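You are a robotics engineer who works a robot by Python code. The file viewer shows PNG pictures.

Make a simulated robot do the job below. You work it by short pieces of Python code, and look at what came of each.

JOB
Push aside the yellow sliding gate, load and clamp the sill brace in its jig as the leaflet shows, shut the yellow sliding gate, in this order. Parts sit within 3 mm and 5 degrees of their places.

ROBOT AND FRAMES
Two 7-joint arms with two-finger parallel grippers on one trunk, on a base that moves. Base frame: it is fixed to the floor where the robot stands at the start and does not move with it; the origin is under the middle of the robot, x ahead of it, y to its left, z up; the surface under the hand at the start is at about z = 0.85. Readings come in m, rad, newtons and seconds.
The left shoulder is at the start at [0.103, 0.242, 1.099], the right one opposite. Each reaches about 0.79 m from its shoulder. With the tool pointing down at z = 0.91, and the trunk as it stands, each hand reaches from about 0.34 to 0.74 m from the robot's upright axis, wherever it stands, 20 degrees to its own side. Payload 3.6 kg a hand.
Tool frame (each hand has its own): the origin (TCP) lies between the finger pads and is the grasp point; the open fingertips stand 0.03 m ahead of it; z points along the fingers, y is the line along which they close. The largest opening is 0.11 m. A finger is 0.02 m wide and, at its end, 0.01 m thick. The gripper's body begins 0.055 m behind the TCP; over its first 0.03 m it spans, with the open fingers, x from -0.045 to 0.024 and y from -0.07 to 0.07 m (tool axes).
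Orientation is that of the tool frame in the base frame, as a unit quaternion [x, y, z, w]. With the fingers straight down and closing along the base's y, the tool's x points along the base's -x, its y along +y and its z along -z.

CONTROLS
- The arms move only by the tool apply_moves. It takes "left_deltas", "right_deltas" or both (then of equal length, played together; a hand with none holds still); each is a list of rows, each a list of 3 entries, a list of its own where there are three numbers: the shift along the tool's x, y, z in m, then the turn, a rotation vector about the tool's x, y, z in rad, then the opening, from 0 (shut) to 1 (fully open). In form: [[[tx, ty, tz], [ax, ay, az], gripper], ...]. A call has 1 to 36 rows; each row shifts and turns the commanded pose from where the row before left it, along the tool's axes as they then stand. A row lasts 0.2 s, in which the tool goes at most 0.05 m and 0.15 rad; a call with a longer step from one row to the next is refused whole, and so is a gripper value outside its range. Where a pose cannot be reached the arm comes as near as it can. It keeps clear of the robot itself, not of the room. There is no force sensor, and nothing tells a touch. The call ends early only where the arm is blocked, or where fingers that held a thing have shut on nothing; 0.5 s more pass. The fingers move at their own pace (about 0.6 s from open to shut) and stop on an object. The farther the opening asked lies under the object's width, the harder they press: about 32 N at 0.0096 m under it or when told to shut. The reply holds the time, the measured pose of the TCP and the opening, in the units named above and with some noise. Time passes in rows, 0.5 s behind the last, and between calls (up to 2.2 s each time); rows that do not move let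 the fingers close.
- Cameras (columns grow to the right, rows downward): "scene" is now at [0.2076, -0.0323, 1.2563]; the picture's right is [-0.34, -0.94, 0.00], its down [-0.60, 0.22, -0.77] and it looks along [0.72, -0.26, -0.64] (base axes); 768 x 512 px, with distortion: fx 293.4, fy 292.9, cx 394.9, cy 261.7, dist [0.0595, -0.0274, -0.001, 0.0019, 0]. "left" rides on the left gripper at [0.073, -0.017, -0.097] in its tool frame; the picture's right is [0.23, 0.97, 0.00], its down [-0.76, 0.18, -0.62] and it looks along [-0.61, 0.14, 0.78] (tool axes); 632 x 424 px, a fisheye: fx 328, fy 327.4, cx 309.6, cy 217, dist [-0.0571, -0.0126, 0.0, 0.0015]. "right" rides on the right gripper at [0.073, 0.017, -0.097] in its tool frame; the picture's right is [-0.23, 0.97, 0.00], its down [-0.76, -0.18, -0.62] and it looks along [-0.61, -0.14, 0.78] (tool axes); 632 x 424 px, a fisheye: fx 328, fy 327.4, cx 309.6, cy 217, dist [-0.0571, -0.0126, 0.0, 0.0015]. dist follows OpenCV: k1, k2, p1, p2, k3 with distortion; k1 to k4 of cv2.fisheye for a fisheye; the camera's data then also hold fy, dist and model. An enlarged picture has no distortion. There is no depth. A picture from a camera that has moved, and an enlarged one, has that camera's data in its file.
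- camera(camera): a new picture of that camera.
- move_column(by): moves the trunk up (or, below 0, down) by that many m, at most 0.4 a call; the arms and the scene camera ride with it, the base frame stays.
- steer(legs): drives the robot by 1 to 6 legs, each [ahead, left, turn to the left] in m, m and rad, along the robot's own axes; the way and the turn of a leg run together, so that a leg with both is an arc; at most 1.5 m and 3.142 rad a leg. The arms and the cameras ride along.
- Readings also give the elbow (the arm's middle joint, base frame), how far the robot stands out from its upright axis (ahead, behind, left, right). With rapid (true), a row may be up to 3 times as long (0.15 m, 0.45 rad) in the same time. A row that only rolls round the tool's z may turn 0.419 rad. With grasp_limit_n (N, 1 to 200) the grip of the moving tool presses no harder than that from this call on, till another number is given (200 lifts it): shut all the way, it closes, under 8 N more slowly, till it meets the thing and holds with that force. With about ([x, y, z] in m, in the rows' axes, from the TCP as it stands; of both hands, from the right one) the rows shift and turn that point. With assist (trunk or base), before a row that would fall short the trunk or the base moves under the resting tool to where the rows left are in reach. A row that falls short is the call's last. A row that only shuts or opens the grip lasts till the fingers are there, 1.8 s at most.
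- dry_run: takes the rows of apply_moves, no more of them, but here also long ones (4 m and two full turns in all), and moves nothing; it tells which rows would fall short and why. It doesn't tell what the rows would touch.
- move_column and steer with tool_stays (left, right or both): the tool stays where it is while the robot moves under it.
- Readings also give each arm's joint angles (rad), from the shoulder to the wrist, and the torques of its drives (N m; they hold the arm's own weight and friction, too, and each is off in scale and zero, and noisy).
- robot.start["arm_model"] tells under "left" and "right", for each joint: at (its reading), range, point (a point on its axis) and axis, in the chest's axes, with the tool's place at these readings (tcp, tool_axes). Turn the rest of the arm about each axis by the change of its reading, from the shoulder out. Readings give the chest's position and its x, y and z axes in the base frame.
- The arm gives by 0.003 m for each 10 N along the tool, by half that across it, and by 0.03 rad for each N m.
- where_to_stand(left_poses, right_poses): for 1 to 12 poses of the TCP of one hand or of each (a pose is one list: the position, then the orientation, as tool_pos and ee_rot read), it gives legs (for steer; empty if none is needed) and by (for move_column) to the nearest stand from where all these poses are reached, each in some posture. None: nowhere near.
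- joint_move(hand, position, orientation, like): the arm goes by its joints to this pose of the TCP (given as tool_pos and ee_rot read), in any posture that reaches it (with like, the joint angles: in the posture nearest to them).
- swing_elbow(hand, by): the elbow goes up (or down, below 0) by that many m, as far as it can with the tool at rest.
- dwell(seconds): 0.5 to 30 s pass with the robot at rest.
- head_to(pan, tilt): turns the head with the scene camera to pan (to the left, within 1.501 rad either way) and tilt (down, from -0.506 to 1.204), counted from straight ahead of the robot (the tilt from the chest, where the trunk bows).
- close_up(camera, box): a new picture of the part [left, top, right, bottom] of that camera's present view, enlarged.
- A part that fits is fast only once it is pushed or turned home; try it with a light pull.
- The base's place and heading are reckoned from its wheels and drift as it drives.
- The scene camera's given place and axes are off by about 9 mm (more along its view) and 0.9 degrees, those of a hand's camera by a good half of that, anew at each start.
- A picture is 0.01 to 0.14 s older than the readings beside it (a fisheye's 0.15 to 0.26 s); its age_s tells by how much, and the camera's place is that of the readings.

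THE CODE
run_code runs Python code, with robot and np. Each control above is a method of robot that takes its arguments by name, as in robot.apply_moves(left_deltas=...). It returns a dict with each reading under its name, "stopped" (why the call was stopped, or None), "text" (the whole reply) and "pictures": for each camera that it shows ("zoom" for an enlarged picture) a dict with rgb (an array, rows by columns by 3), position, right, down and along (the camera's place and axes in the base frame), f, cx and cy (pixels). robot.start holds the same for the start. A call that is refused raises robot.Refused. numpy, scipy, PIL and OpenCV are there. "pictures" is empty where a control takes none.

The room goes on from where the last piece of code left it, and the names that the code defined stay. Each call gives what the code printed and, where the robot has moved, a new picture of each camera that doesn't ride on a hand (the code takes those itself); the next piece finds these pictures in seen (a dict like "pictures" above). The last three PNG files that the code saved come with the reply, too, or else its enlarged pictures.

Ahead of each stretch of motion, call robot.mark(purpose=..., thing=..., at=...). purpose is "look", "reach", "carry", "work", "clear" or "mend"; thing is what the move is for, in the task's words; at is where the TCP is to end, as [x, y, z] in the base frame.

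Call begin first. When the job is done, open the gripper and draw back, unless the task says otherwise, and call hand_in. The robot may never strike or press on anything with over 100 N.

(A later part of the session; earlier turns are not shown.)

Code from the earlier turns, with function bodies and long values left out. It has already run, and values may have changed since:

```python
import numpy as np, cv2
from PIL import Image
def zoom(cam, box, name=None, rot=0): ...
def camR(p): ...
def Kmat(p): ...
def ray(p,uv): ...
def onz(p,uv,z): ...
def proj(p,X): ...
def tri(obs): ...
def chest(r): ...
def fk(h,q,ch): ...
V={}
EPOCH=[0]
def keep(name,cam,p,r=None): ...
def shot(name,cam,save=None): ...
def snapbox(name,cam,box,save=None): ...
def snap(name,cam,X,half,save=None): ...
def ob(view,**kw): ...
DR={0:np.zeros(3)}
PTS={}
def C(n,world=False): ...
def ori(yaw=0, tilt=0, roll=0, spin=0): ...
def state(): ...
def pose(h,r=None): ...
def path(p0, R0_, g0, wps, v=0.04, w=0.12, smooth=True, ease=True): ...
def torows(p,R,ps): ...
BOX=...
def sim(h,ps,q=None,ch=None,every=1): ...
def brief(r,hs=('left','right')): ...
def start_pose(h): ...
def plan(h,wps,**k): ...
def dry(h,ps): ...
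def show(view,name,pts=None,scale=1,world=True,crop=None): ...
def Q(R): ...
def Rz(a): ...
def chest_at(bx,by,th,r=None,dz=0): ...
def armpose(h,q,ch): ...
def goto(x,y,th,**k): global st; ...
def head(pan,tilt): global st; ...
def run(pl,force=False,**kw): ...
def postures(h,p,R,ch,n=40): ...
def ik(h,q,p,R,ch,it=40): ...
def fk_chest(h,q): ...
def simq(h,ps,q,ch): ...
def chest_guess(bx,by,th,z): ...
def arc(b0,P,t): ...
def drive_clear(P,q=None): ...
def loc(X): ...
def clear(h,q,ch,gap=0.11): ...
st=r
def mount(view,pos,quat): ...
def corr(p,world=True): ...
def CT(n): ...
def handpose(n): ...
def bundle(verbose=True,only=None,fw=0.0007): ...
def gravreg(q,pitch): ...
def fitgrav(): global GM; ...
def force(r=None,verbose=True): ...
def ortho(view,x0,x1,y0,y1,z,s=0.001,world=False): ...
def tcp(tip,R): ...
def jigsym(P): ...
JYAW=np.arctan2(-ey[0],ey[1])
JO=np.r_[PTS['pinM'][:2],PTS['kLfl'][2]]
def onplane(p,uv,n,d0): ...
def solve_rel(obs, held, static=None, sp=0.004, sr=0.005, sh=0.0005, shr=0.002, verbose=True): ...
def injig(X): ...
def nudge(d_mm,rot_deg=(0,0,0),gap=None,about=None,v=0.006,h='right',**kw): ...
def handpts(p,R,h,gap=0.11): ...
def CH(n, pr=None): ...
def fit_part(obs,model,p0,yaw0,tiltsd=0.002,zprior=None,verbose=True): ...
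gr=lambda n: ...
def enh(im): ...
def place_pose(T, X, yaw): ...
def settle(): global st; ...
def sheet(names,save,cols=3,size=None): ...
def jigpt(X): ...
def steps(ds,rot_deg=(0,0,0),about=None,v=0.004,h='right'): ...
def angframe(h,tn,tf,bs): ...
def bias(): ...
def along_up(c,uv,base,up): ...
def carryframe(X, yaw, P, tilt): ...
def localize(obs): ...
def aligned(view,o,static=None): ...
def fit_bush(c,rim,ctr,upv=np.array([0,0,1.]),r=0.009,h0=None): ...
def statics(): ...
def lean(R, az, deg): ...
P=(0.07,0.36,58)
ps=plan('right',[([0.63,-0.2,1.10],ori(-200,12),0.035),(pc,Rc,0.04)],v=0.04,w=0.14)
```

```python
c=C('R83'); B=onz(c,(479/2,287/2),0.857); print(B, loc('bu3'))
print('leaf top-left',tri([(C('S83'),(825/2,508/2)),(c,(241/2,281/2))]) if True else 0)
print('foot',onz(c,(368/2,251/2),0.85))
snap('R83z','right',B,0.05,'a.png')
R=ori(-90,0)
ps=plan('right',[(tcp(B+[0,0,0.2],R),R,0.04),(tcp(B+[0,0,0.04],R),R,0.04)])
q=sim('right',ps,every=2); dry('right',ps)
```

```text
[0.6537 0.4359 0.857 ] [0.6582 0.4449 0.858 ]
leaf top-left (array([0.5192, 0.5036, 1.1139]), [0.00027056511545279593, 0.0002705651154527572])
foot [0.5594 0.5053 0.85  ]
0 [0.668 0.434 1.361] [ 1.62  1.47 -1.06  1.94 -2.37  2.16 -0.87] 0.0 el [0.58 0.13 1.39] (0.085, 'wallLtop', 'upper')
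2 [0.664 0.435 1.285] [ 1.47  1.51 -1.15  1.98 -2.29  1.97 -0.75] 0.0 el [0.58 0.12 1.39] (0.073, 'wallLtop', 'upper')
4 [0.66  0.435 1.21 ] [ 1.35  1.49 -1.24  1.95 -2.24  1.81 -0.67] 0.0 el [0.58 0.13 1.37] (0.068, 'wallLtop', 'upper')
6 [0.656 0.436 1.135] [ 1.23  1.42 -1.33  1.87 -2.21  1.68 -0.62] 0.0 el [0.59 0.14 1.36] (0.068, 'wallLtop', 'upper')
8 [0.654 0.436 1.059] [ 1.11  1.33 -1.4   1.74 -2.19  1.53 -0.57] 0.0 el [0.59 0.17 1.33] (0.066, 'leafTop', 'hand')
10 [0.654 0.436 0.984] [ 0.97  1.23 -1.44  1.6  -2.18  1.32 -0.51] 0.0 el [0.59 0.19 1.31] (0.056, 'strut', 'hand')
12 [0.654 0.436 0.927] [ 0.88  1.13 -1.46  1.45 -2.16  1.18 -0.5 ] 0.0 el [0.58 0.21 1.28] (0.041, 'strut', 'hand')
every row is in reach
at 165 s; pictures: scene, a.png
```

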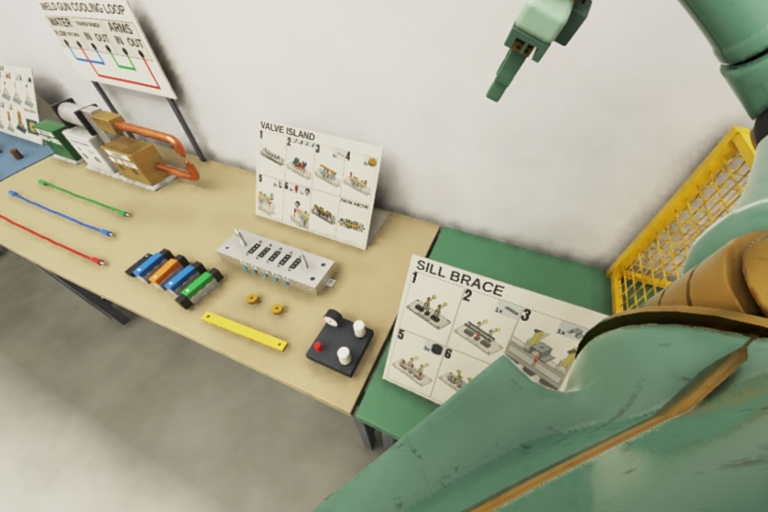

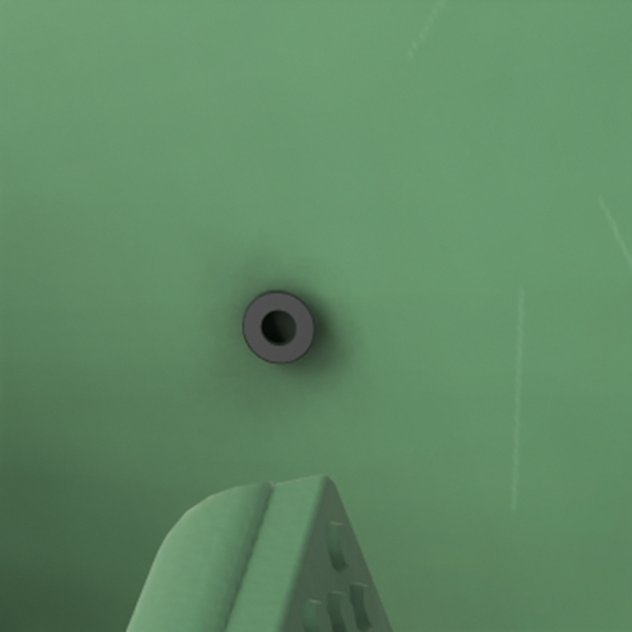

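```python
B=onz(C('R83z'),(278.5,327),0.858); print(B)
DR[EPOCH[0]][:2]+= (PTS['bu3']-(Rz(DR[EPOCH[0]][2])@B+[*DR[EPOCH[0]][:2],0]))[:2]*0.7; print(DR[EPOCH[0]])
def nullmove(q,d,ch,h='right'):
    p,R=fk(h,q,ch)[:2]; q=np.array(q); n0=None
    for _ in range(10):
        a,A,pts,axs=fk(h,q,ch); J=np.vstack([np.cross(axs,a-pts).T,axs.T]); n=np.linalg.svd(J)[2][-1]
        n*= (np.sign(n[2]) if n0 is None else np.sign(n@n0)); n0=n
        q=ik(h,q+n*d/10,p,R,ch)[0]
    return q
def armclear(q,ch,names=None):
    d=DR[EPOCH[0]]; Z=Rz(d[2]); ch=(Z@ch[0]+[d[0],d[1],0],Z@ch[1]); p,R,pts,axs=fk('right',q,ch); out={}
    for n,(a,b,rr) in {'upper':(pts[1],pts[3],0.06),'fore':(pts[3],pts[5],0.052),'wrist':(pts[5],pts[6],0.047)}.items():
        S=np.array([a+(b-a)*t for t in np.linspace(0,1,25)])
        out[n]=min((round(float((np.linalg.norm(np.maximum(np.maximum(np.array(lo)-S,S-np.array(hi)),0),axis=1)-rr).min()),3),k) for k,(lo,hi) in BOX.items())
    return out
qe=ik('right',q,tcp(B-[0,0,0.007],R),R,chest(st))[0]
for d in [-0.6,-0.3,0,0.3,0.6]:
    for qq in (q,qe):
        q2=nullmove(qq,d,chest(st)); print(d,q2.round(2),armclear(q2,chest(st)))
```

```text
[0.6536 0.4349 0.858 ]
[0.0128 0.0114 0.0142]
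-0.6 [ 1.19  1.12 -1.9   1.45 -1.97  1.01 -0.41] {'upper': (0.125, 'wallLtop'), 'fore': (0.068, 'leafTop'), 'wrist': (0.071, 'strut')}
-0.6 [ 1.09  1.02 -1.9   1.3  -1.9   0.9  -0.43] {'upper': (0.113, 'leafTop'), 'fore': (0.054, 'leafTop'), 'wrist': (0.054, 'strut')}
-0.3 [ 1.04  1.13 -1.68  1.45 -2.06  1.1  -0.46] {'upper': (0.112, 'wallLtop'), 'fore': (0.066, 'leafTop'), 'wrist': (0.071, 'strut')}
-0.3 [ 0.95  1.04 -1.68  1.3  -2.01  0.99 -0.47] {'upper': (0.098, 'leafTop'), 'fore': (0.05, 'leafTop'), 'wrist': (0.054, 'strut')}
0 [ 0.88  1.13 -1.46  1.45 -2.16  1.18 -0.5 ] {'upper': (0.102, 'wallLtop'), 'fore': (0.063, 'leafTop'), 'wrist': (0.071, 'strut')}
0 [ 0.81  1.04 -1.46  1.3  -2.12  1.08 -0.52] {'upper': (0.082, 'leafTop'), 'fore': (0.045, 'leafTop'), 'wrist': (0.054, 'strut')}
0.3 [ 0.73  1.12 -1.24  1.45 -2.25  1.27 -0.55] {'upper': (0.093, 'leafTop'), 'fore': (0.059, 'leafTop'), 'wrist': (0.071, 'strut')}
0.3 [ 0.68  1.02 -1.24  1.3  -2.23  1.17 -0.58] {'upper': (0.065, 'leafTop'), 'fore': (0.038, 'leafTop'), 'wrist': (0.054, 'strut')}
0.6 [ 0.59  1.09 -1.02  1.45 -2.35  1.36 -0.62] {'upper': (0.074, 'leafTop'), 'fore': (0.053, 'leafTop'), 'wrist': (0.071, 'strut')}
0.6 [ 0.55  0.99 -1.03  1.3  -2.35  1.26 -0.64] {'upper': (0.046, 'leafTop'), 'fore': (0.029, 'leafTop'), 'wrist': (0.054, 'strut')}
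at 165 s; pictures: none, as the robot has not moved
```

```python
R=ori(-90,0)
robot.mark(purpose='reach',thing='third bushing',at=[float(x) for x in tcp(B-[0,0,0.007],R)])
ps=plan('right',[(tcp(B+[0,0,0.2],R),R,0.04),(tcp(B+[0,0,0.035],R),R,0.04)])
run({'right':ps+[ps[-1]]}); print(armclear(st['right_joint angles'],chest(st))); force()
shot('R84','right','a.png'); snap('R84z','right',B,0.03,'b.png')
```

```text
t 168.1 stopped None base [0.0717, 0.345, 1.015] chest [0.0742, 0.3563, 1.3798]
right [0.6546, 0.4333, 0.9222] [0.707, 0.707, 0.001, 0.0] gap 0.0399 
  q [0.855, 1.131, -1.438, 1.445, -2.159, 1.168, -0.503] 
  tq [14.25, 10.49, 5.84, 0.84, -0.07, -0.1, -0.18] elbow [0.5841, 0.2013, 1.2753]
  err mm [ 1.  -1.6 -0.8] deg [ 0.08 -0.08 -0.  ]
["right joints allow a turn about the tool's z of: [3.665, -2.618]"]
{'upper': (0.101, 'wallLtop'), 'fore': (0.061, 'leafTop'), 'wrist': (0.068, 'strut')}
  dtq [ 0.09 -0.23  0.1  -0.43 -0.05 -0.09 -0.12] F on hand [-0.5 -0.3  0.6] rest [ 0.05 -0.24  0.07 -0.27  0.03  0.01 -0.12]
at 168 s; pictures: scene, a.png, b.png
```

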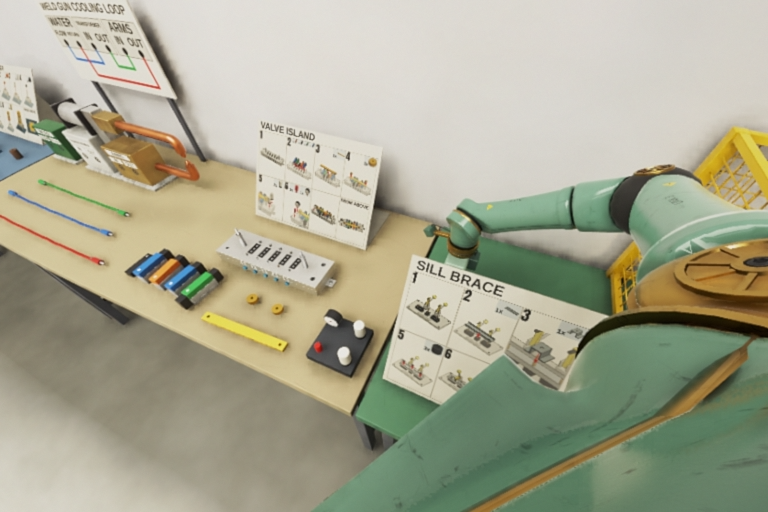

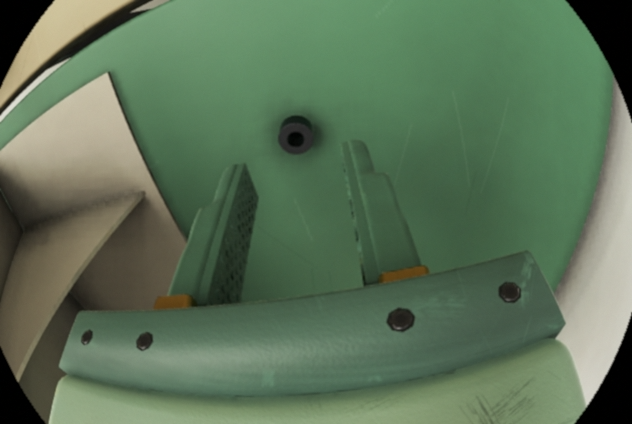

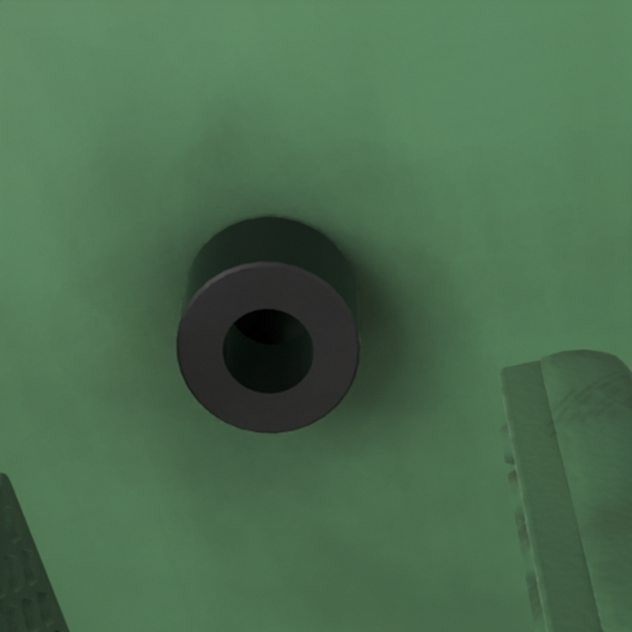

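```python
c=CH('R84z')
Bf=fit_bush(c,[(177,347),(360,347),(268,262),(268,433)],(268.3,350.5)); print(Bf, onz(c,(268.3,350.5),0.858), onz(c,(268.3,350.5),0.860))
print(tri([(c,(268.3,350.5)),(C('R83z'),(278.5,327))])); print(bias(), pose('right')[0])
```

```text
[0.6533 0.4344 0.8605] [0.653  0.4333 0.858 ] [0.6533 0.4342 0.86  ]
(array([0.6536, 0.4352, 0.8622]), [2.305962469147693e-05, 2.305962469139475e-05])
(array([ 0.001 , -0.0016, -0.0008]), array([[ 1.    , -0.    , -0.0014],
       [-0.    ,  1.    , -0.0014],
       [ 0.0014,  0.0014,  1.    ]])) [0.6546 0.4333 0.9222]
at 168 s; pictures: none, as the robot has not moved
```

```python
B=np.array([0.6533,0.4343,0.860]); b_=bias()[0]
g=tcp(B-[0,0,0.0072],R)-b_
ps=plan('right',[(g,R,0.03)],v=0.012)
run({'right':ps+[(g,R,0.0),(g,R,0.0)]}); force()
snapbox('R85z','right',[230,90,370,230],'a.png')
```

```text
t 170.1 stopped None base [0.0718, 0.345, 1.017] chest [0.0742, 0.3564, 1.3798]
right [0.6522, 0.4359, 0.8821] [0.706, 0.708, -0.001, -0.001] gap 0.0167 
  q [0.801, 1.038, -1.436, 1.306, -2.135, 1.091, -0.527] 
  tq [14.09, 10.8, 5.24, 0.86, 0.09, -0.04, -0.07] elbow [0.5737, 0.2217, 1.2505]
  err mm [-0.1 -0.  -1.5] deg [-0.    0.16  0.16]
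["right joints allow a turn about the tool's z of: [4.014, -2.618]"]
  dtq [-0.57 -0.03  0.   -0.33  0.1  -0.03 -0.01] F on hand [ 0.1 -0.1  0.8] rest [-0.31  0.21  0.16 -0.37  0.08 -0.02 -0.01]
at 170 s; pictures: scene, a.png
```

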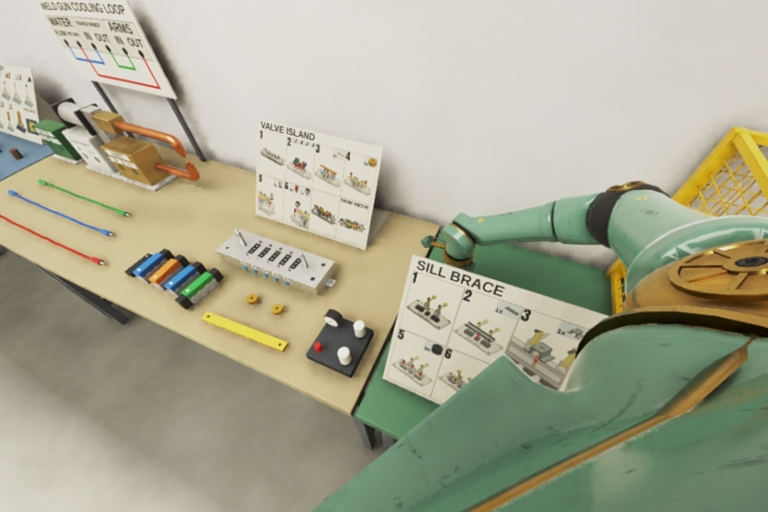

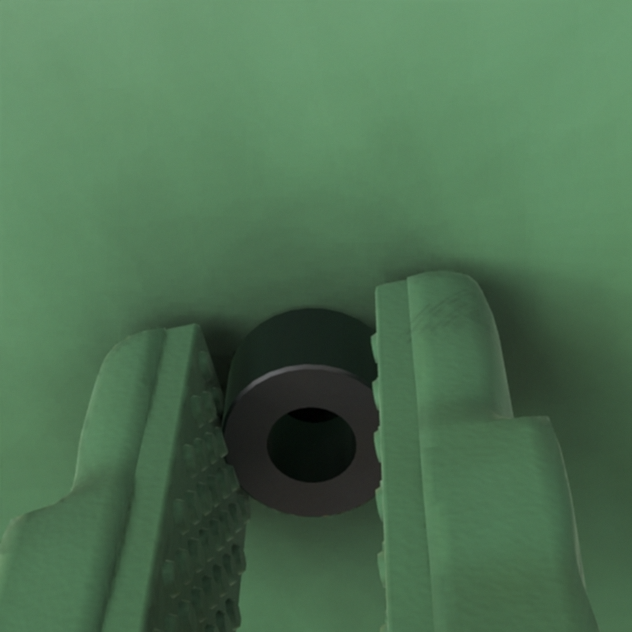

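```python
for n in ['R19z','R34w','R44w','R48cl','R59w','S7b','R81']: print(n,V[n]['rgb'].shape,V[n]['position'].round(3),V[n].get('epoch'),[k for k in V[n] if k not in('rgb',)])
Image.fromarray(np.hstack([V['R19z']['rgb'][:632],cv2.resize(V['R48cl']['rgb'],None,fx=632/V['R48cl']['rgb'].shape[0],fy=632/V['R48cl']['rgb'].shape[0])[:V['R19z']['rgb'].shape[0]]])).save('a.png')
Image.fromarray(np.vstack([np.hstack([V['R34w']['rgb'],V['R44w']['rgb']]),np.hstack([V['R59w']['rgb'],V['R81']['rgb']])])).save('b.png')
Image.fromarray(V['S7b']['rgb']).save('c.png')
print(list(V))
```

```text
R19z (632, 632, 3) [ 0.63  -0.128  1.06 ] 2 ['position', 'right', 'down', 'along', 'f', 'cx', 'cy', 'age_s', 'cam', 'epoch', 'st']
R34w (632, 632, 3) [ 0.691 -0.127  1.068] 2 ['position', 'right', 'down', 'along', 'f', 'cx', 'cy', 'age_s', 'cam', 'epoch', 'st']
R44w (632, 632, 3) [ 0.516 -0.329  1.058] 4 ['position', 'right', 'down', 'along', 'f', 'cx', 'cy', 'age_s', 'cam', 'epoch', 'st']
R48cl (632, 632, 3) [ 0.678 -0.09   1.178] 5 ['position', 'right', 'down', 'along', 'f', 'cx', 'cy', 'age_s', 'cam', 'epoch', 'st', 'hp']
R59w (632, 632, 3) [ 0.65  -0.334  1.058] 5 ['position', 'right', 'down', 'along', 'f', 'cx', 'cy', 'age_s', 'cam', 'epoch', 'st']
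S7b (512, 768, 3) [ 0.061 -0.095  1.465] 0 ['position', 'right', 'down', 'along', 'f', 'cx', 'cy', 'age_s', 'cam', 'epoch', 'st']
R81 (424, 632, 3) [ 0.65  -0.333  1.083] 5 ['position', 'right', 'down', 'along', 'f', 'cx', 'cy', 'fy', 'dist', 'model', 'age_s', 'cam', 'epoch', 'st', 'hp']
Traceback (most recent call last):
  File "code131", line 3, in <module>
    Image.fromarray(np.vstack([np.hstack([V['R34w']['rgb'],V['R44w']['rgb']]),np.hstack([V['R59w']['rgb'],V['R81']['rgb']])])).save('b.png')
                                                                              ~~~~~~~~~^^^^^^^^^^^^^^^^^^^^^^^^^^^^^^^^^^^^
ValueError: all the input array dimensions except for the concatenation axis must match exactly, but along dimension 0, the array at index 0 has size 632 and the array at index 1 has size 424
at 170 s; pictures: a.png
```

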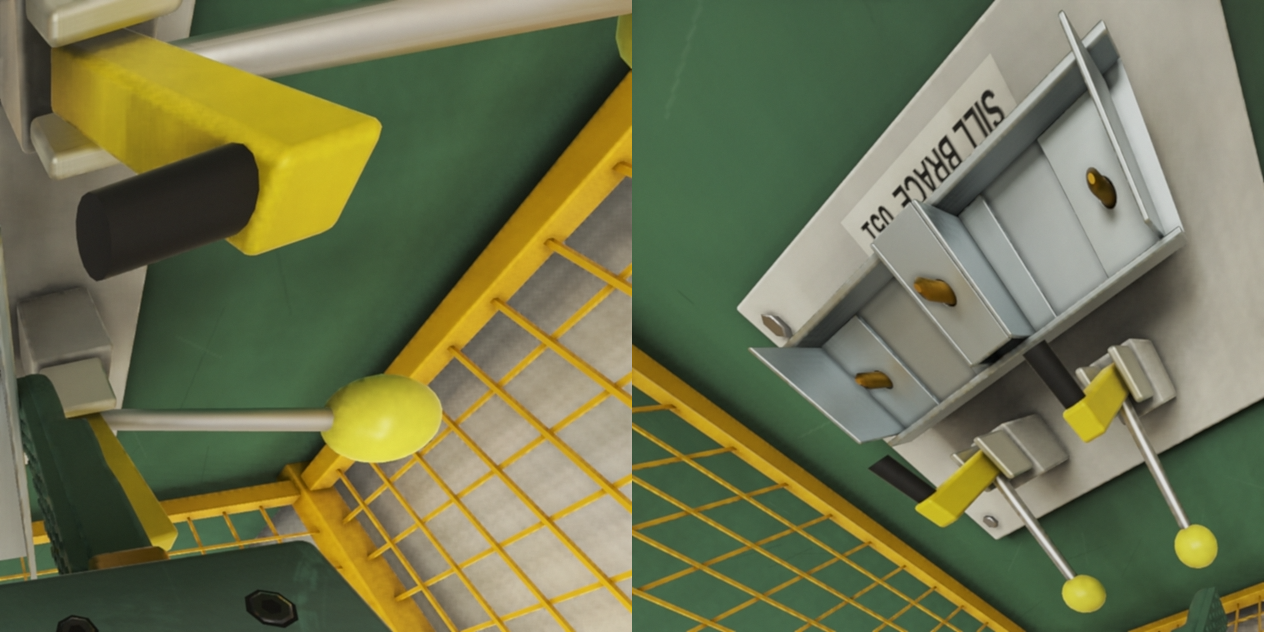

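```python
Image.fromarray(np.hstack([V['R34w']['rgb'],V['R44w']['rgb']])).save('a.png')
Image.fromarray(V['R59w']['rgb']).save('b.png')
Image.fromarray(V['S7b']['rgb']).save('c.png')
print(list(V))
```

```text
['S0', 'S1', 'S2', 'L0', 'R0', 'R0hat', 'R0ang', 'R0jig', 'L0hat', 'L0ang', 'L0leaf', 'R0handle', 'S3', 'L3', 'R3', 'L3back', 'S3hat', 'S3ang', 'L3hat', 'L3ang', 'R4', 'S4h', 'R4jig', 'R4ang', 'R5', 'L5', 'S5', 'S5jig', 'R5jig', 'L5jig', 'R5left', 'R5stop', 'L5gap', 'S5r', 'R5stop2', 'R5body', 'L5body', 'R6jig', 'R6', 'S6', 'S7', 'S7a', 'S7b', 'S7c', 'L0body', 'S8', 'R8', 'L8', 'R8chan', 'R8jig', 'L8back', 'S8leaf', 'R9', 'R9chan', 'R9jig', 'R10', 'R10chan', 'R10fl', 'R10fr', 'R11', 'R11chan', 'S11arm', 'L11', 'L11back', 'R12', 'R12ang', 'R12fl', 'R13', 'R13chan', 'L13hand', 'R13ang', 'R14', 'R14chan', 'R14ang', 'S14leaf', 'R15chan', 'R16chan', 'R16', 'R17chan', 'S18', 'R18', 'L18', 'S18jig', 'L18jig', 'S18chan', 'R18chan', 'R19', 'S19jig', 'L19jig', 'S19z', 'R19z', 'R19a', 'L19z', 'S20z', 'L20z', 'R20h', 'R20z', 'R20a', 'S21z', 'L21z', 'R21chan', 'S22z', 'L22z', 'R22chan', 'S23z', 'R23', 'R23z', 'L23z', 'R24', 'R24hat', 'S24hat', 'R25hat', 'R26hat', 'R26b', 'R27a', 'R28hat', 'S28z', 'L28z', 'R28pl', 'R28pr', 'R28m', 'R29m', 'S29z', 'R30m', 'S30z', 'R31m', 'R32', 'R32ang', 'S32z', 'R33ang', 'R34ang', 'R34w', 'S34z', 'L34z', 'R34p', 'R35ang', 'S35z', 'R36ang', 'S36z', 'S37z', 'S38', 'R38', 'L38', 'R38ang', 'R39', 'R39ang', 'R39bu', 'R40ang', 'R41ang', 'R42ang', 'S43', 'L43', 'S43jig', 'L43jig', 'R44ang', 'R44w', 'S44z', 'R45ang', 'S45z', 'R46ang', 'S46z', 'S46bu', 'R47ang', 'S47z', 'L47z', 'S48', 'R48', 'L48', 'S48jig', 'R48cl', 'R48bu', 'R49', 'R49bu', 'S49bu', 'R50bu', 'R51bu', 'R52bu', 'R52w', 'S52z', 'R53bu', 'R54bu', 'S54z', 'R55bu', 'R56', 'R56bu', 'S56z', 'R57bu',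 'R58bu', 'R59bu', 'R59w', 'S59z', 'R60bu', 'S60z', 'R61bu', 'S61z', 'S80', 'S80z', 'R80', 'S81z', 'R81', 'S82', 'S82z', 'S82L', 'S82R', 'S83', 'R83', 'R83z', 'R84', 'R84z', 'R85z']
at 170 s; pictures: a.png, b.png, c.png
```

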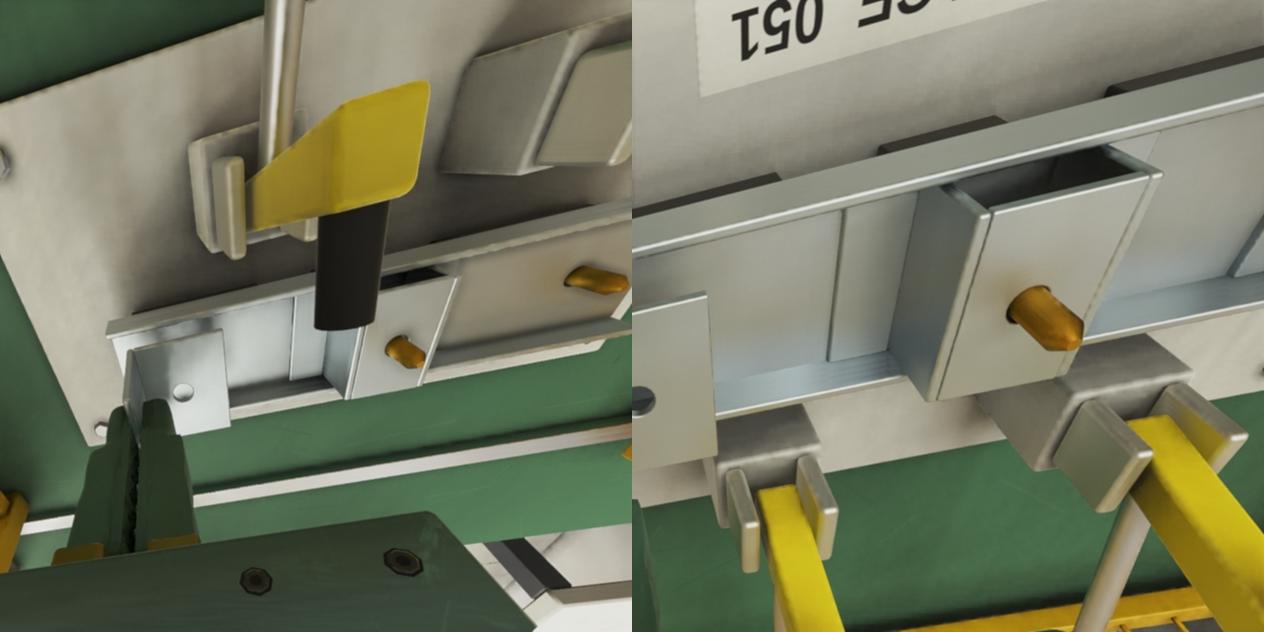

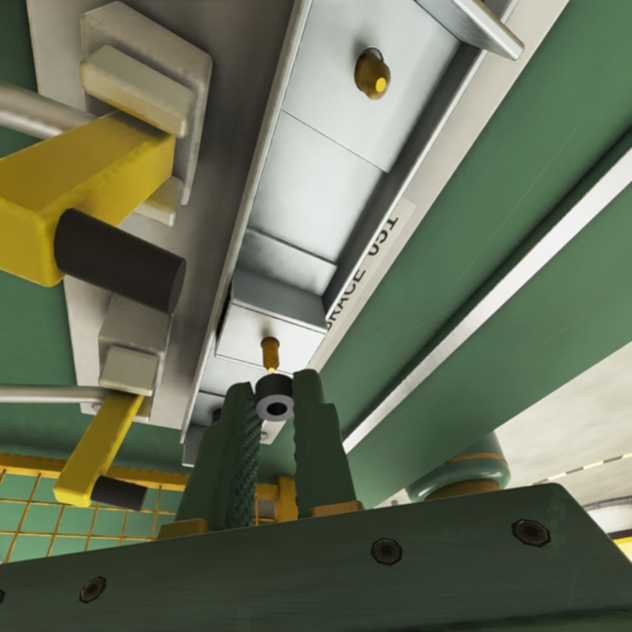

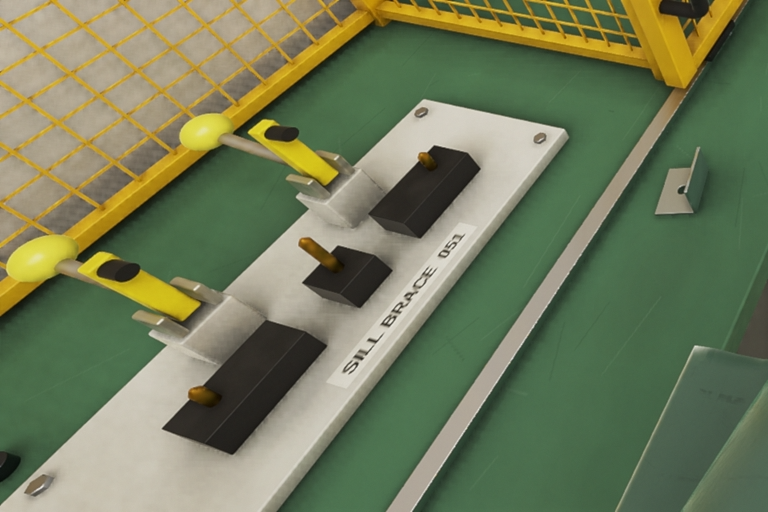

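```python
def rect_y(c,jy_,x0=0.02,x1=0.20,z0=0.0,z1=0.12,s=4000,O=None,yaw=None):
    O=JO if O is None else O; yaw=JYAW if yaw is None else yaw
    xs=np.arange(x0,x1,1/s); zs=np.arange(z1,z0,-1/s); X,Z=np.meshgrid(xs,zs)
    Pw=O+np.c_[X.ravel(),np.full(X.size,jy_),Z.ravel()]@Rz(yaw).T
    uv=proj(c,Pw).reshape(X.shape+(2,)).astype(np.float32)
    im=cv2.remap(c['rgb'],uv[...,0],uv[...,1],cv2.INTER_CUBIC).copy()
    for x in np.arange(np.ceil(x0*100-1e-6)/100,x1,0.01):
        u=int(round((x-x0)*s)); cv2.putText(im,str(int(round(x*1000))),(u,12),0,0.35,(255,255,255))
        for z in np.arange(np.ceil(z0*100-1e-6)/100,z1,0.01):
            v=int(round((z1-z)*s)); cv2.drawMarker(im,(u,v),(255,0,0),cv2.MARKER_CROSS,5,1); cv2.putText(im,str(int(round(z*1000))),(0,v),0,0.35,(255,255,255))
    return im
a=rect_y(C('R19z',True),-0.0568); b=rect_y(C('R81',True),0.0568); c_=rect_y(C('R48cl',True),-0.0568); d=rect_y(C('R59w',True),0.0568)
Image.fromarray(np.vstack([np.hstack([a,b]),np.hstack([c_,d])])).save('a.png')
Image.fromarray(V['S8leaf']['rgb']).save('b.png');Image.fromarray(V['S14leaf']['rgb']).save('c.png')
```

```text
at 170 s; pictures: a.png, b.png, c.png
```

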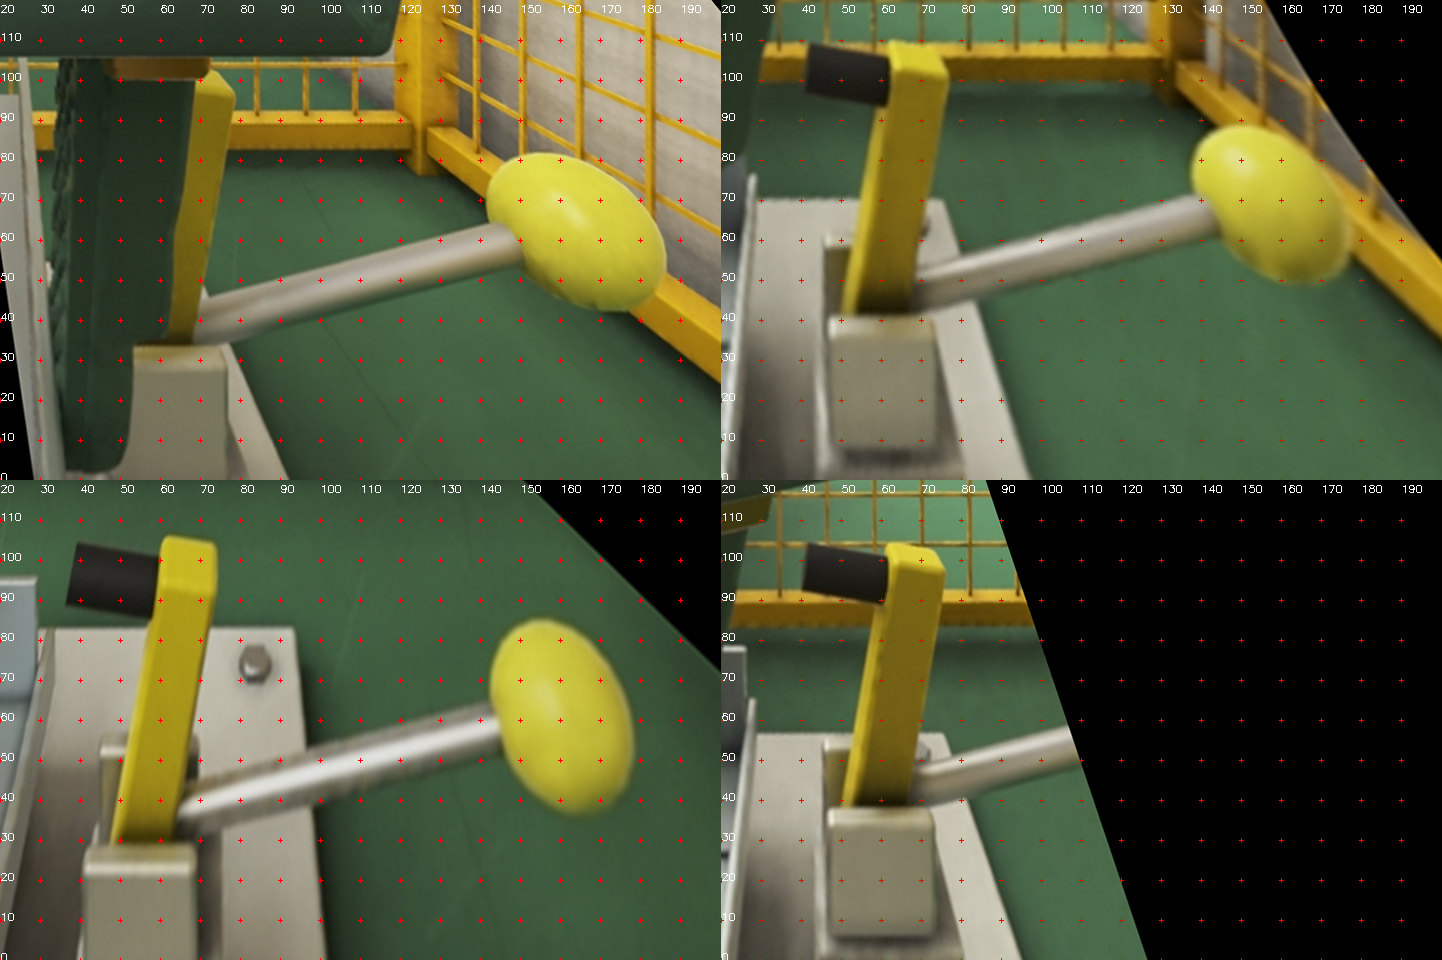

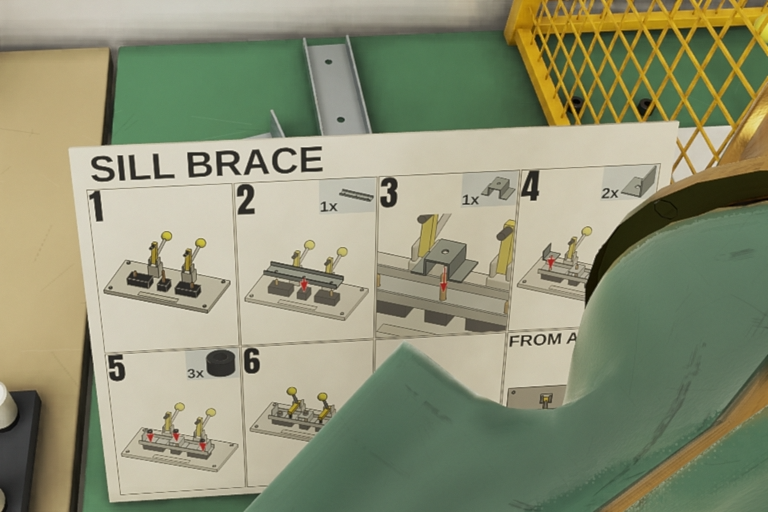

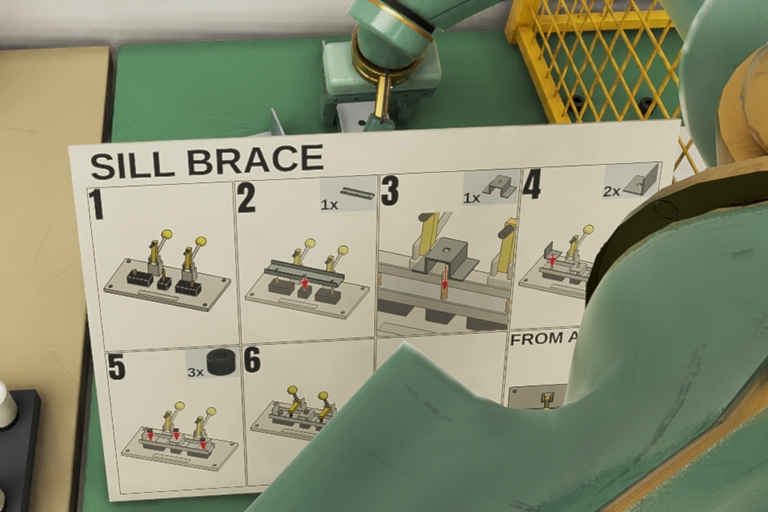

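```python
import time
def ballpt(side,a,piv=(0.0595,0.0335),r=0.109): return jigpt([piv[0]+r*np.cos(np.radians(a)),side*0.0568,piv[1]+r*np.sin(np.radians(a))])
def clamp_wps(side,yaw,t0,t1,back=0.012):
    out=[]
    for a in np.linspace(15,115,11):
        t=t0+(t1-t0)*(a-15)/100; Rk=ori(yaw,t if yaw==0 else -t); out.append((ballpt(side,a)-back*Rk[:,2],Rk,0.03))
    return out
q0=np.array(st['right_joint angles']); p0,R0_=start_pose('right'); t00=time.time()
def trial(P2,yawc=0,t0=10,t1=25,verbose=True):
    pc,Rc=carryframe([0.66,-0.17,1.38],-90,P2,0); Rc=lean(Rc,np.degrees(st['robot x, y, heading'][2])-35,22)
    ps=path(p0,R0_,0.017,[(p0+[0,0,0.22],R0_,0.017),(pc,Rc,0.017)])
    q,t=simq('right',ps,q0,chest(st)); print(P2,pc.round(2),'\n lift',t,'\n drive',drive_clear(P2,q))
    ch=chest_at(*P2); a,A=fk('right',q,ch)[:2]; Rp=ori(-90,0); X=jigpt([0,-0.0958,0.01])
    ps=path(a,A,0.017,[(tcp(X+[0,0.03,0.13],Rp),Rp,0.017),(tcp(X+[0,0,0.035],Rp),Rp,0.017),(tcp(X,Rp),Rp,0.017)])
    q,t=simq('right',ps,q,ch); print(' pin',t,armclear(q,ch))
    last=ps[-1]; keep_={k:BOX.pop(k) for k in ['ballL','ballR']}
    try:
        for side in (-1,1):
            w=clamp_wps(side,yawc,t0,t1)
            ps=path(*last,[(last[0]+[0,0,0.13 if side<0 else 0.06],last[1],0.03),(w[0][0]+[-0.01,0,0.10],w[0][1],0.05),w[0]])
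            q,t=simq('right',ps,q,ch); print(' to ball',t)
            q,t=simq('right',w,q,ch); print(' arc',t,armclear(q,ch)); last=w[-1]
    finally: BOX.update(keep_)
for P2 in [(0.137,0.035,35),(0.12,0.06,25),(0.13,0.07,32)]: trial(P2)
print(time.time()-t00)
```

```text
(0.137, 0.035, 35) [0.63 0.36 1.38] 
 lift clear (0.037, 'leafLow', 'hand') jm [1.34 0.95 1.13 0.37 0.24 0.29 1.46] e 0.000 q2max 1.61 end [ 1.63  1.6  -0.94  2.13 -2.62  2.57 -1.54] 
 drive (0.058, 'postFL', 'upper')
 pin clear (0.005, 'armR', 'hand') jm [1.26 0.53 0.01 0.27 0.35 0.41 1.54] e 0.000 q2max 2.04 end [ 1.65  1.73 -2.56  1.67 -1.91  0.75 -1.14] {'upper': (0.045, 'gate'), 'fore': (0.042, 'gate'), 'wrist': (0.038, 'armR')}
 to ball clear (0.009, 'armR', 'hand') jm [1.33 0.55 0.12 0.58 0.77 1.55 0.12] e 0.000 q2max 2.02 end [ 1.28  1.43 -2.04  1.28 -1.65  0.76 -2.87]
 arc clear (0.021, 'armR', 'hand') jm [1.55 0.51 0.42 0.34 0.17 1.98 0.13] e 0.000 q2max 2.06 end [ 1.42  2.06 -2.14  2.17 -2.69  0.81 -2.16] {'upper': (0.072, 'gate'), 'fore': (0.046, 'gate'), 'wrist': (0.135, 'armR')}
 to ball clear (0.032, 'armL', 'hand') jm [1.59 0.46 0.51 0.27 0.24 1.66 0.43] e 0.000 q2max 2.10 end [ 1.16  1.29 -1.79  1.42 -2.01  0.93 -2.52]
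 arc clear (0.02, 'armL', 'hand') jm [1.59 0.82 0.49 0.22 0.01 1.74 0.48] e 0.011 q2max 1.74 end [ 1.38  1.74 -2.07  2.3  -2.85  1.13 -1.89] {'upper': (0.06, 'gate'), 'fore': (0.068, 'gate'), 'wrist': (0.136, 'armL')}
(0.12, 0.06, 25) [0.65 0.45 1.38] 
 lift clear (0.037, 'leafLow', 'hand') jm [1.1  1.15 1.13 0.52 0.21 0.37 1.42] e 0.000 q2max 1.42 end [ 1.86  1.33 -1.27  1.95 -2.66  2.49 -1.58] 
 drive (0.061, 'wallL', 'hand')
 pin clear (0.005, 'armR', 'hand') jm [1.16 0.85 0.6  0.45 0.25 0.43 1.45] e 0.000 q2max 1.72 end [ 1.12  1.45 -1.97  1.49 -1.77  0.81 -1.31] {'upper': (0.048, 'gate'), 'fore': (0.047, 'gate'), 'wrist': (0.038, 'armR')}
 to ball clear (0.009, 'armR', 'hand') jm [1.08 0.87 0.07 0.77 0.84 1.54 0.01] e 0.012 q2max 1.70 end [ 1.36  1.13 -2.1   1.06 -1.57  0.81 -2.99]
 arc clear (0.021, 'armR', 'hand') jm [1.23 0.74 0.3  0.49 0.33 1.93 0.01] e 0.012 q2max 1.82 end [ 1.71  1.82 -2.27  2.02 -2.54  0.89 -2.39] {'upper': (0.068, 'gate'), 'fore': (0.042, 'gate'), 'wrist': (0.135, 'armR')}
 to ball clear (0.032, 'armL', 'hand') jm [1.24 0.7  0.37 0.43 0.36 1.71 0.26] e 0.000 q2max 1.86 end [ 1.37  0.98 -2.04  1.13 -1.75  0.9  -2.74]
 arc clear (0.02, 'armL', 'hand') jm [1.32 1.07 0.35 0.36 0.08 1.76 0.26] e 0.000 q2max 1.50 end [ 1.59  1.5  -2.21  2.16 -2.78  1.1  -1.95] {'upper': (0.059, 'gate'), 'fore': (0.067, 'gate'), 'wrist': (0.135, 'armL')}
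(0.13, 0.07, 32) [0.65 0.36 1.38] 
 lift clear (0.037, 'leafLow', 'hand') jm [1.33 0.96 1.13 0.43 0.24 0.33 1.38] e 0.000 q2max 1.60 end [ 1.64  1.59 -0.97  2.06 -2.63  2.54 -1.63] 
 drive (0.058, 'wallL', 'upper')
 pin clear (0.005, 'armR', 'hand') jm [1.33 0.58 0.01 0.35 0.33 0.44 1.45] e 0.000 q2max 1.99 end [ 1.63  1.65 -2.56  1.55 -1.73  0.72 -1.31] {'upper': (0.067, 'gate'), 'fore': (0.063, 'gate'), 'wrist': (0.038, 'armR')}
 to ball clear (0.009, 'armR', 'hand') jm [1.03 0.6  0.01 0.7  0.8  1.52 0.01] e 0.007 q2max 1.96 end [ 1.29  1.36 -2.05  1.17 -1.57  0.76 -2.99]
 arc clear (0.021, 'armR', 'hand') jm [1.51 0.54 0.44 0.44 0.33 1.99 0.01] e 0.007 q2max 2.03 end [ 1.46  2.03 -2.13  2.07 -2.53  0.76 -2.33] {'upper': (0.088, 'gate'), 'fore': (0.06, 'gate'), 'wrist': (0.135, 'armR')}
 to ball clear (0.032, 'armL', 'hand') jm [1.55 0.49 0.53 0.38 0.38 1.68 0.31] e 0.000 q2max 2.07 end [ 1.19  1.25 -1.82  1.31 -1.92  0.92 -2.67]
 arc clear (0.02, 'armL', 'hand') jm [1.67 0.83 0.63 0.27 0.01 1.82 0.33] e 0.000 q2max 1.73 end [ 1.22  1.73 -1.94  2.25 -2.85  1.03 -1.89] {'upper': (0.078, 'gate'), 'fore': (0.086, 'gate'), 'wrist': (0.135, 'armL')}
0.37252378463745117
at 170 s; pictures: none, as the robot has not moved
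```

```python
for P2 in [(0.12,0.06,25),(0.13,0.08,28),(0.14,0.09,25),(0.13,0.07,32)]: trial(P2,-180,8,18)
```

```text
(0.12, 0.06, 25) [0.65 0.45 1.38] 
 lift clear (0.037, 'leafLow', 'hand') jm [1.1  1.15 1.13 0.52 0.21 0.37 1.42] e 0.000 q2max 1.42 end [ 1.86  1.33 -1.27  1.95 -2.66  2.49 -1.58] 
 drive (0.061, 'wallL', 'hand')
 pin clear (0.005, 'armR', 'hand') jm [1.16 0.85 0.6  0.45 0.25 0.43 1.45] e 0.000 q2max 1.72 end [ 1.12  1.45 -1.97  1.49 -1.77  0.81 -1.31] {'upper': (0.048, 'gate'), 'fore': (0.047, 'gate'), 'wrist': (0.038, 'armR')}
 to ball clear (0.009, 'armR', 'hand') jm [1.58 0.86 0.62 0.77 0.89 1.55 1.6 ] e 0.000 q2max 1.70 end [ 1.14  1.11 -1.71  0.91 -1.68  1.01 -0.05]
 arc clear (0.015, 'back', 'hand') jm [1.68 0.83 0.74 0.55 0.55 1.83 2.32] e 0.000 q2max 1.73 end [ 1.23  1.73 -1.83  1.97 -2.31  0.89  0.69] {'upper': (0.072, 'gate'), 'fore': (0.053, 'gate'), 'wrist': (0.133, 'armR')}
 to ball clear (0.015, 'back', 'hand') jm [1.64 0.79 0.78 0.5  0.57 1.54 2.37] e 0.000 q2max 1.78 end [ 1.13  0.99 -1.61  1.08 -1.99  1.11  0.28]
 arc clear (0.015, 'back', 'hand') jm [1.73 1.07 0.87 0.42 0.29 1.66 2.03] e 0.000 q2max 1.49 end [ 1.16  1.49 -1.7   2.09 -2.57  1.16  0.98] {'upper': (0.053, 'gate'), 'fore': (0.061, 'gate'), 'wrist': (0.134, 'armL')}
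(0.13, 0.08, 28) [0.66 0.4  1.38] 
 lift clear (0.037, 'leafLow', 'hand') jm [1.21 1.05 1.13 0.47 0.19 0.32 1.34] e 0.000 q2max 1.52 end [ 1.75  1.49 -1.11  2.02 -2.67  2.54 -1.66] 
 drive (0.059, 'postFL', 'upper')
 pin clear (0.005, 'armR', 'hand') jm [1.27 0.69 0.27 0.4  0.27 0.41 1.4 ] e 0.000 q2max 1.87 end [ 1.37  1.54 -2.29  1.5  -1.67  0.72 -1.36] {'upper': (0.072, 'gate'), 'fore': (0.066, 'gate'), 'wrist': (0.038, 'armR')}
 to ball clear (0.009, 'armR', 'hand') jm [1.35 0.72 0.31 0.76 0.86 1.54 1.52] e 0.000 q2max 1.85 end [ 1.29  1.22 -2.04  0.99 -1.45  0.87 -0.06]
 arc clear (0.015, 'back', 'hand') jm [1.39 0.66 0.46 0.53 0.55 1.86 2.46] e 0.000 q2max 1.90 end [ 1.54  1.9  -2.1   1.98 -2.31  0.92  0.54] {'upper': (0.079, 'gate'), 'fore': (0.059, 'gate'), 'wrist': (0.133, 'armR')}
 to ball clear (0.015, 'back', 'hand') jm [1.42 0.62 0.53 0.48 0.57 1.63 2.52] e 0.000 q2max 1.94 end [ 1.28  1.13 -1.92  1.2  -1.81  0.95  0.35]
 arc clear (0.015, 'back', 'hand') jm [1.49 0.92 0.55 0.37 0.29 1.74 2.02] e 0.000 q2max 1.64 end [ 1.42  1.64 -2.02  2.15 -2.57  1.09  0.98] {'upper': (0.071, 'gate'), 'fore': (0.079, 'gate'), 'wrist': (0.134, 'armL')}
(0.14, 0.09, 25) [0.65 0.41 1.38] 
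 lift clear (0.037, 'leafLow', 'hand') jm [1.16 1.08 1.13 0.47 0.19 0.32 1.34] e 0.000 q2max 1.48 end [ 1.8   1.44 -1.17  2.01 -2.67  2.54 -1.66] 
 drive (0.061, 'postFL', 'upper')
 pin clear (0.005, 'armR', 'hand') jm [1.22 0.74 0.39 0.41 0.26 0.4  1.39] e 0.000 q2max 1.82 end [ 1.27  1.51 -2.18  1.49 -1.69  0.74 -1.38] {'upper': (0.069, 'gate'), 'fore': (0.065, 'gate'), 'wrist': (0.038, 'armR')}
 to ball clear (0.009, 'armR', 'hand') jm [1.43 0.77 0.42 0.76 0.88 1.55 1.52] e 0.000 q2max 1.79 end [ 1.23  1.18 -1.93  0.98 -1.53  0.91 -0.07]
 arc clear (0.015, 'back', 'hand') jm [1.5  0.72 0.55 0.54 0.58 1.87 2.44] e 0.000 q2max 1.84 end [ 1.43  1.84 -2.02  1.97 -2.29  0.88  0.56] {'upper': (0.084, 'gate'), 'fore': (0.063, 'gate'), 'wrist': (0.133, 'armR')}
 to ball clear (0.015, 'back', 'hand') jm [1.51 0.68 0.61 0.49 0.6  1.61 2.5 ] e 0.000 q2max 1.89 end [ 1.23  1.09 -1.81  1.19 -1.88  1.01  0.33]
 arc clear (0.015, 'back', 'hand') jm [1.58 0.96 0.66 0.37 0.29 1.73 2.04] e 0.000 q2max 1.60 end [ 1.32  1.6  -1.91  2.14 -2.57  1.09  0.97] {'upper': (0.071, 'gate'), 'fore': (0.079, 'gate'), 'wrist': (0.134, 'armL')}
(0.13, 0.07, 32) [0.65 0.36 1.38] 
 lift clear (0.037, 'leafLow', 'hand') jm [1.33 0.96 1.13 0.43 0.24 0.33 1.38] e 0.000 q2max 1.60 end [ 1.64  1.59 -0.97  2.06 -2.63  2.54 -1.63] 
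 drive (0.058, 'wallL', 'upper')
 pin clear (0.005, 'armR', 'hand') jm [1.33 0.58 0.01 0.35 0.33 0.44 1.45] e 0.000 q2max 1.99 end [ 1.63  1.65 -2.56  1.55 -1.73  0.72 -1.31] {'upper': (0.067, 'gate'), 'fore': (0.063, 'gate'), 'wrist': (0.038, 'armR')}
 to ball clear (0.009, 'armR', 'hand') jm [1.18 0.6  0.11 0.71 0.81 1.5  1.52] e 0.000 q2max 1.96 end [ 1.44  1.3  -2.29  1.08 -1.34  0.77 -0.  ]
 arc clear (0.015, 'back', 'hand') jm [1.17 0.5  0.22 0.49 0.47 1.77 2.56] e 0.000 q2max 2.07 end [ 1.74  2.07 -2.22  2.02 -2.39  1.04  0.45] {'upper': (0.071, 'gate'), 'fore': (0.051, 'gate'), 'wrist': (0.133, 'armR')}
 to ball clear (0.015, 'back', 'hand') jm [1.23 0.47 0.4  0.43 0.5  1.6  2.55] e 0.000 q2max 2.09 end [ 1.43  1.2  -2.16  1.27 -1.72  0.85  0.44]
 arc clear (0.015, 'back', 'hand') jm [1.27 0.81 0.32 0.32 0.24 1.72 2.03] e 0.000 q2max 1.75 end [ 1.65  1.75 -2.24  2.19 -2.62  1.13  0.97] {'upper': (0.062, 'gate'), 'fore': (0.07, 'gate'), 'wrist': (0.134, 'armL')}
at 170 s; pictures: none, as the robot has not moved
```

```python
seen_=set()
for n,v in V.items():
    if v['epoch'] not in seen_: seen_.add(v['epoch']); print(n,v['epoch'],v['st'].get('robot x, y, heading'),DR[v['epoch']])
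print({k:v for k,v in st.items() if k not in('pictures','text')})
Image.fromarray(V['L0body']['rgb']).save('a.png');Image.fromarray(V['L5body']['rgb']).save('b.png')
shot('L85','left','c.png')
```

```text
Traceback (most recent call last):
  File "code136", line 3, in <module>
    if v['epoch'] not in seen_: seen_.add(v['epoch']); print(n,v['epoch'],v['st'].get('robot x, y, heading'),DR[v['epoch']])
                                                                          ~^^^^^^
KeyError: 'st'
at 170 s; pictures: none, as the robot has not moved
```

```python
seen_=set()
for n,v in V.items():
    if 'st' in v and v['epoch'] not in seen_: seen_.add(v['epoch']); print(n,v['epoch'],v['st'].get('robot x, y, heading'),DR[v['epoch']])
print({k:v for k,v in st.items() if k not in('pictures','text')})
Image.fromarray(V['L5body']['rgb']).save('b.png')
shot('L85','left','c.png')
```

```text
R0hat 0 None [0. 0. 0.]
S8 1 None [0.0119 0.0092 0.0119]
S18 2 None [0.0065 0.0055 0.0007]
S38 3 None [0.0159 0.0095 0.0114]
S43 4 None [0.008  0.0077 0.0043]
S48 5 None [0.0097 0.0044 0.0142]
S83 6 None [0.0128 0.0114 0.0142]
{'stopped': None, 'clock': 170.1, 'left_tool_pos': [0.074, 0.6332, 1.6093], 'left_ee_rot': [-0.489, 0.87, 0.025, 0.059], 'left_finger_gap': 0.1099, 'left_joint angles': [2.896, 0.525, -1.796, 1.548, -1.56, 2.539, -3.026], 'left_joint torques': [6.51, -1.3, 3.21, -4.41, 0.04, -0.02, -0.04], 'left_elbow': [-0.191, 0.6427, 1.655], 'right_tool_pos': [0.6522, 0.4359, 0.8821], 'right_ee_rot': [0.706, 0.708, -0.001, -0.001], 'right_finger_gap': 0.0167, 'right_joint angles': [0.801, 1.038, -1.436, 1.306, -2.135, 1.091, -0.527], 'right_joint torques': [14.09, 10.8, 5.24, 0.86, 0.09, -0.04, -0.07], 'right_elbow': [0.5737, 0.2217, 1.2505], "right joints allow a turn about the tool's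 z of": [4.014, -2.618], 'trunk travel left (down, up)': [-0.493, 0.27], 'robot x, y, heading': [0.0718, 0.345, 1.017], 'stands out': [0.481, 0.315, 0.445, 0.56], 'chest position': [0.0742, 0.3564, 1.3798], 'chest axes': [[0.5275, 0.8491, -0.03], [-0.8494, 0.5277, 0.0001], [0.0159, 0.0254, 0.9995]], 'head pan, tilt': [-0.621, 0.852]}
at 170 s; pictures: b.png, c.png
```

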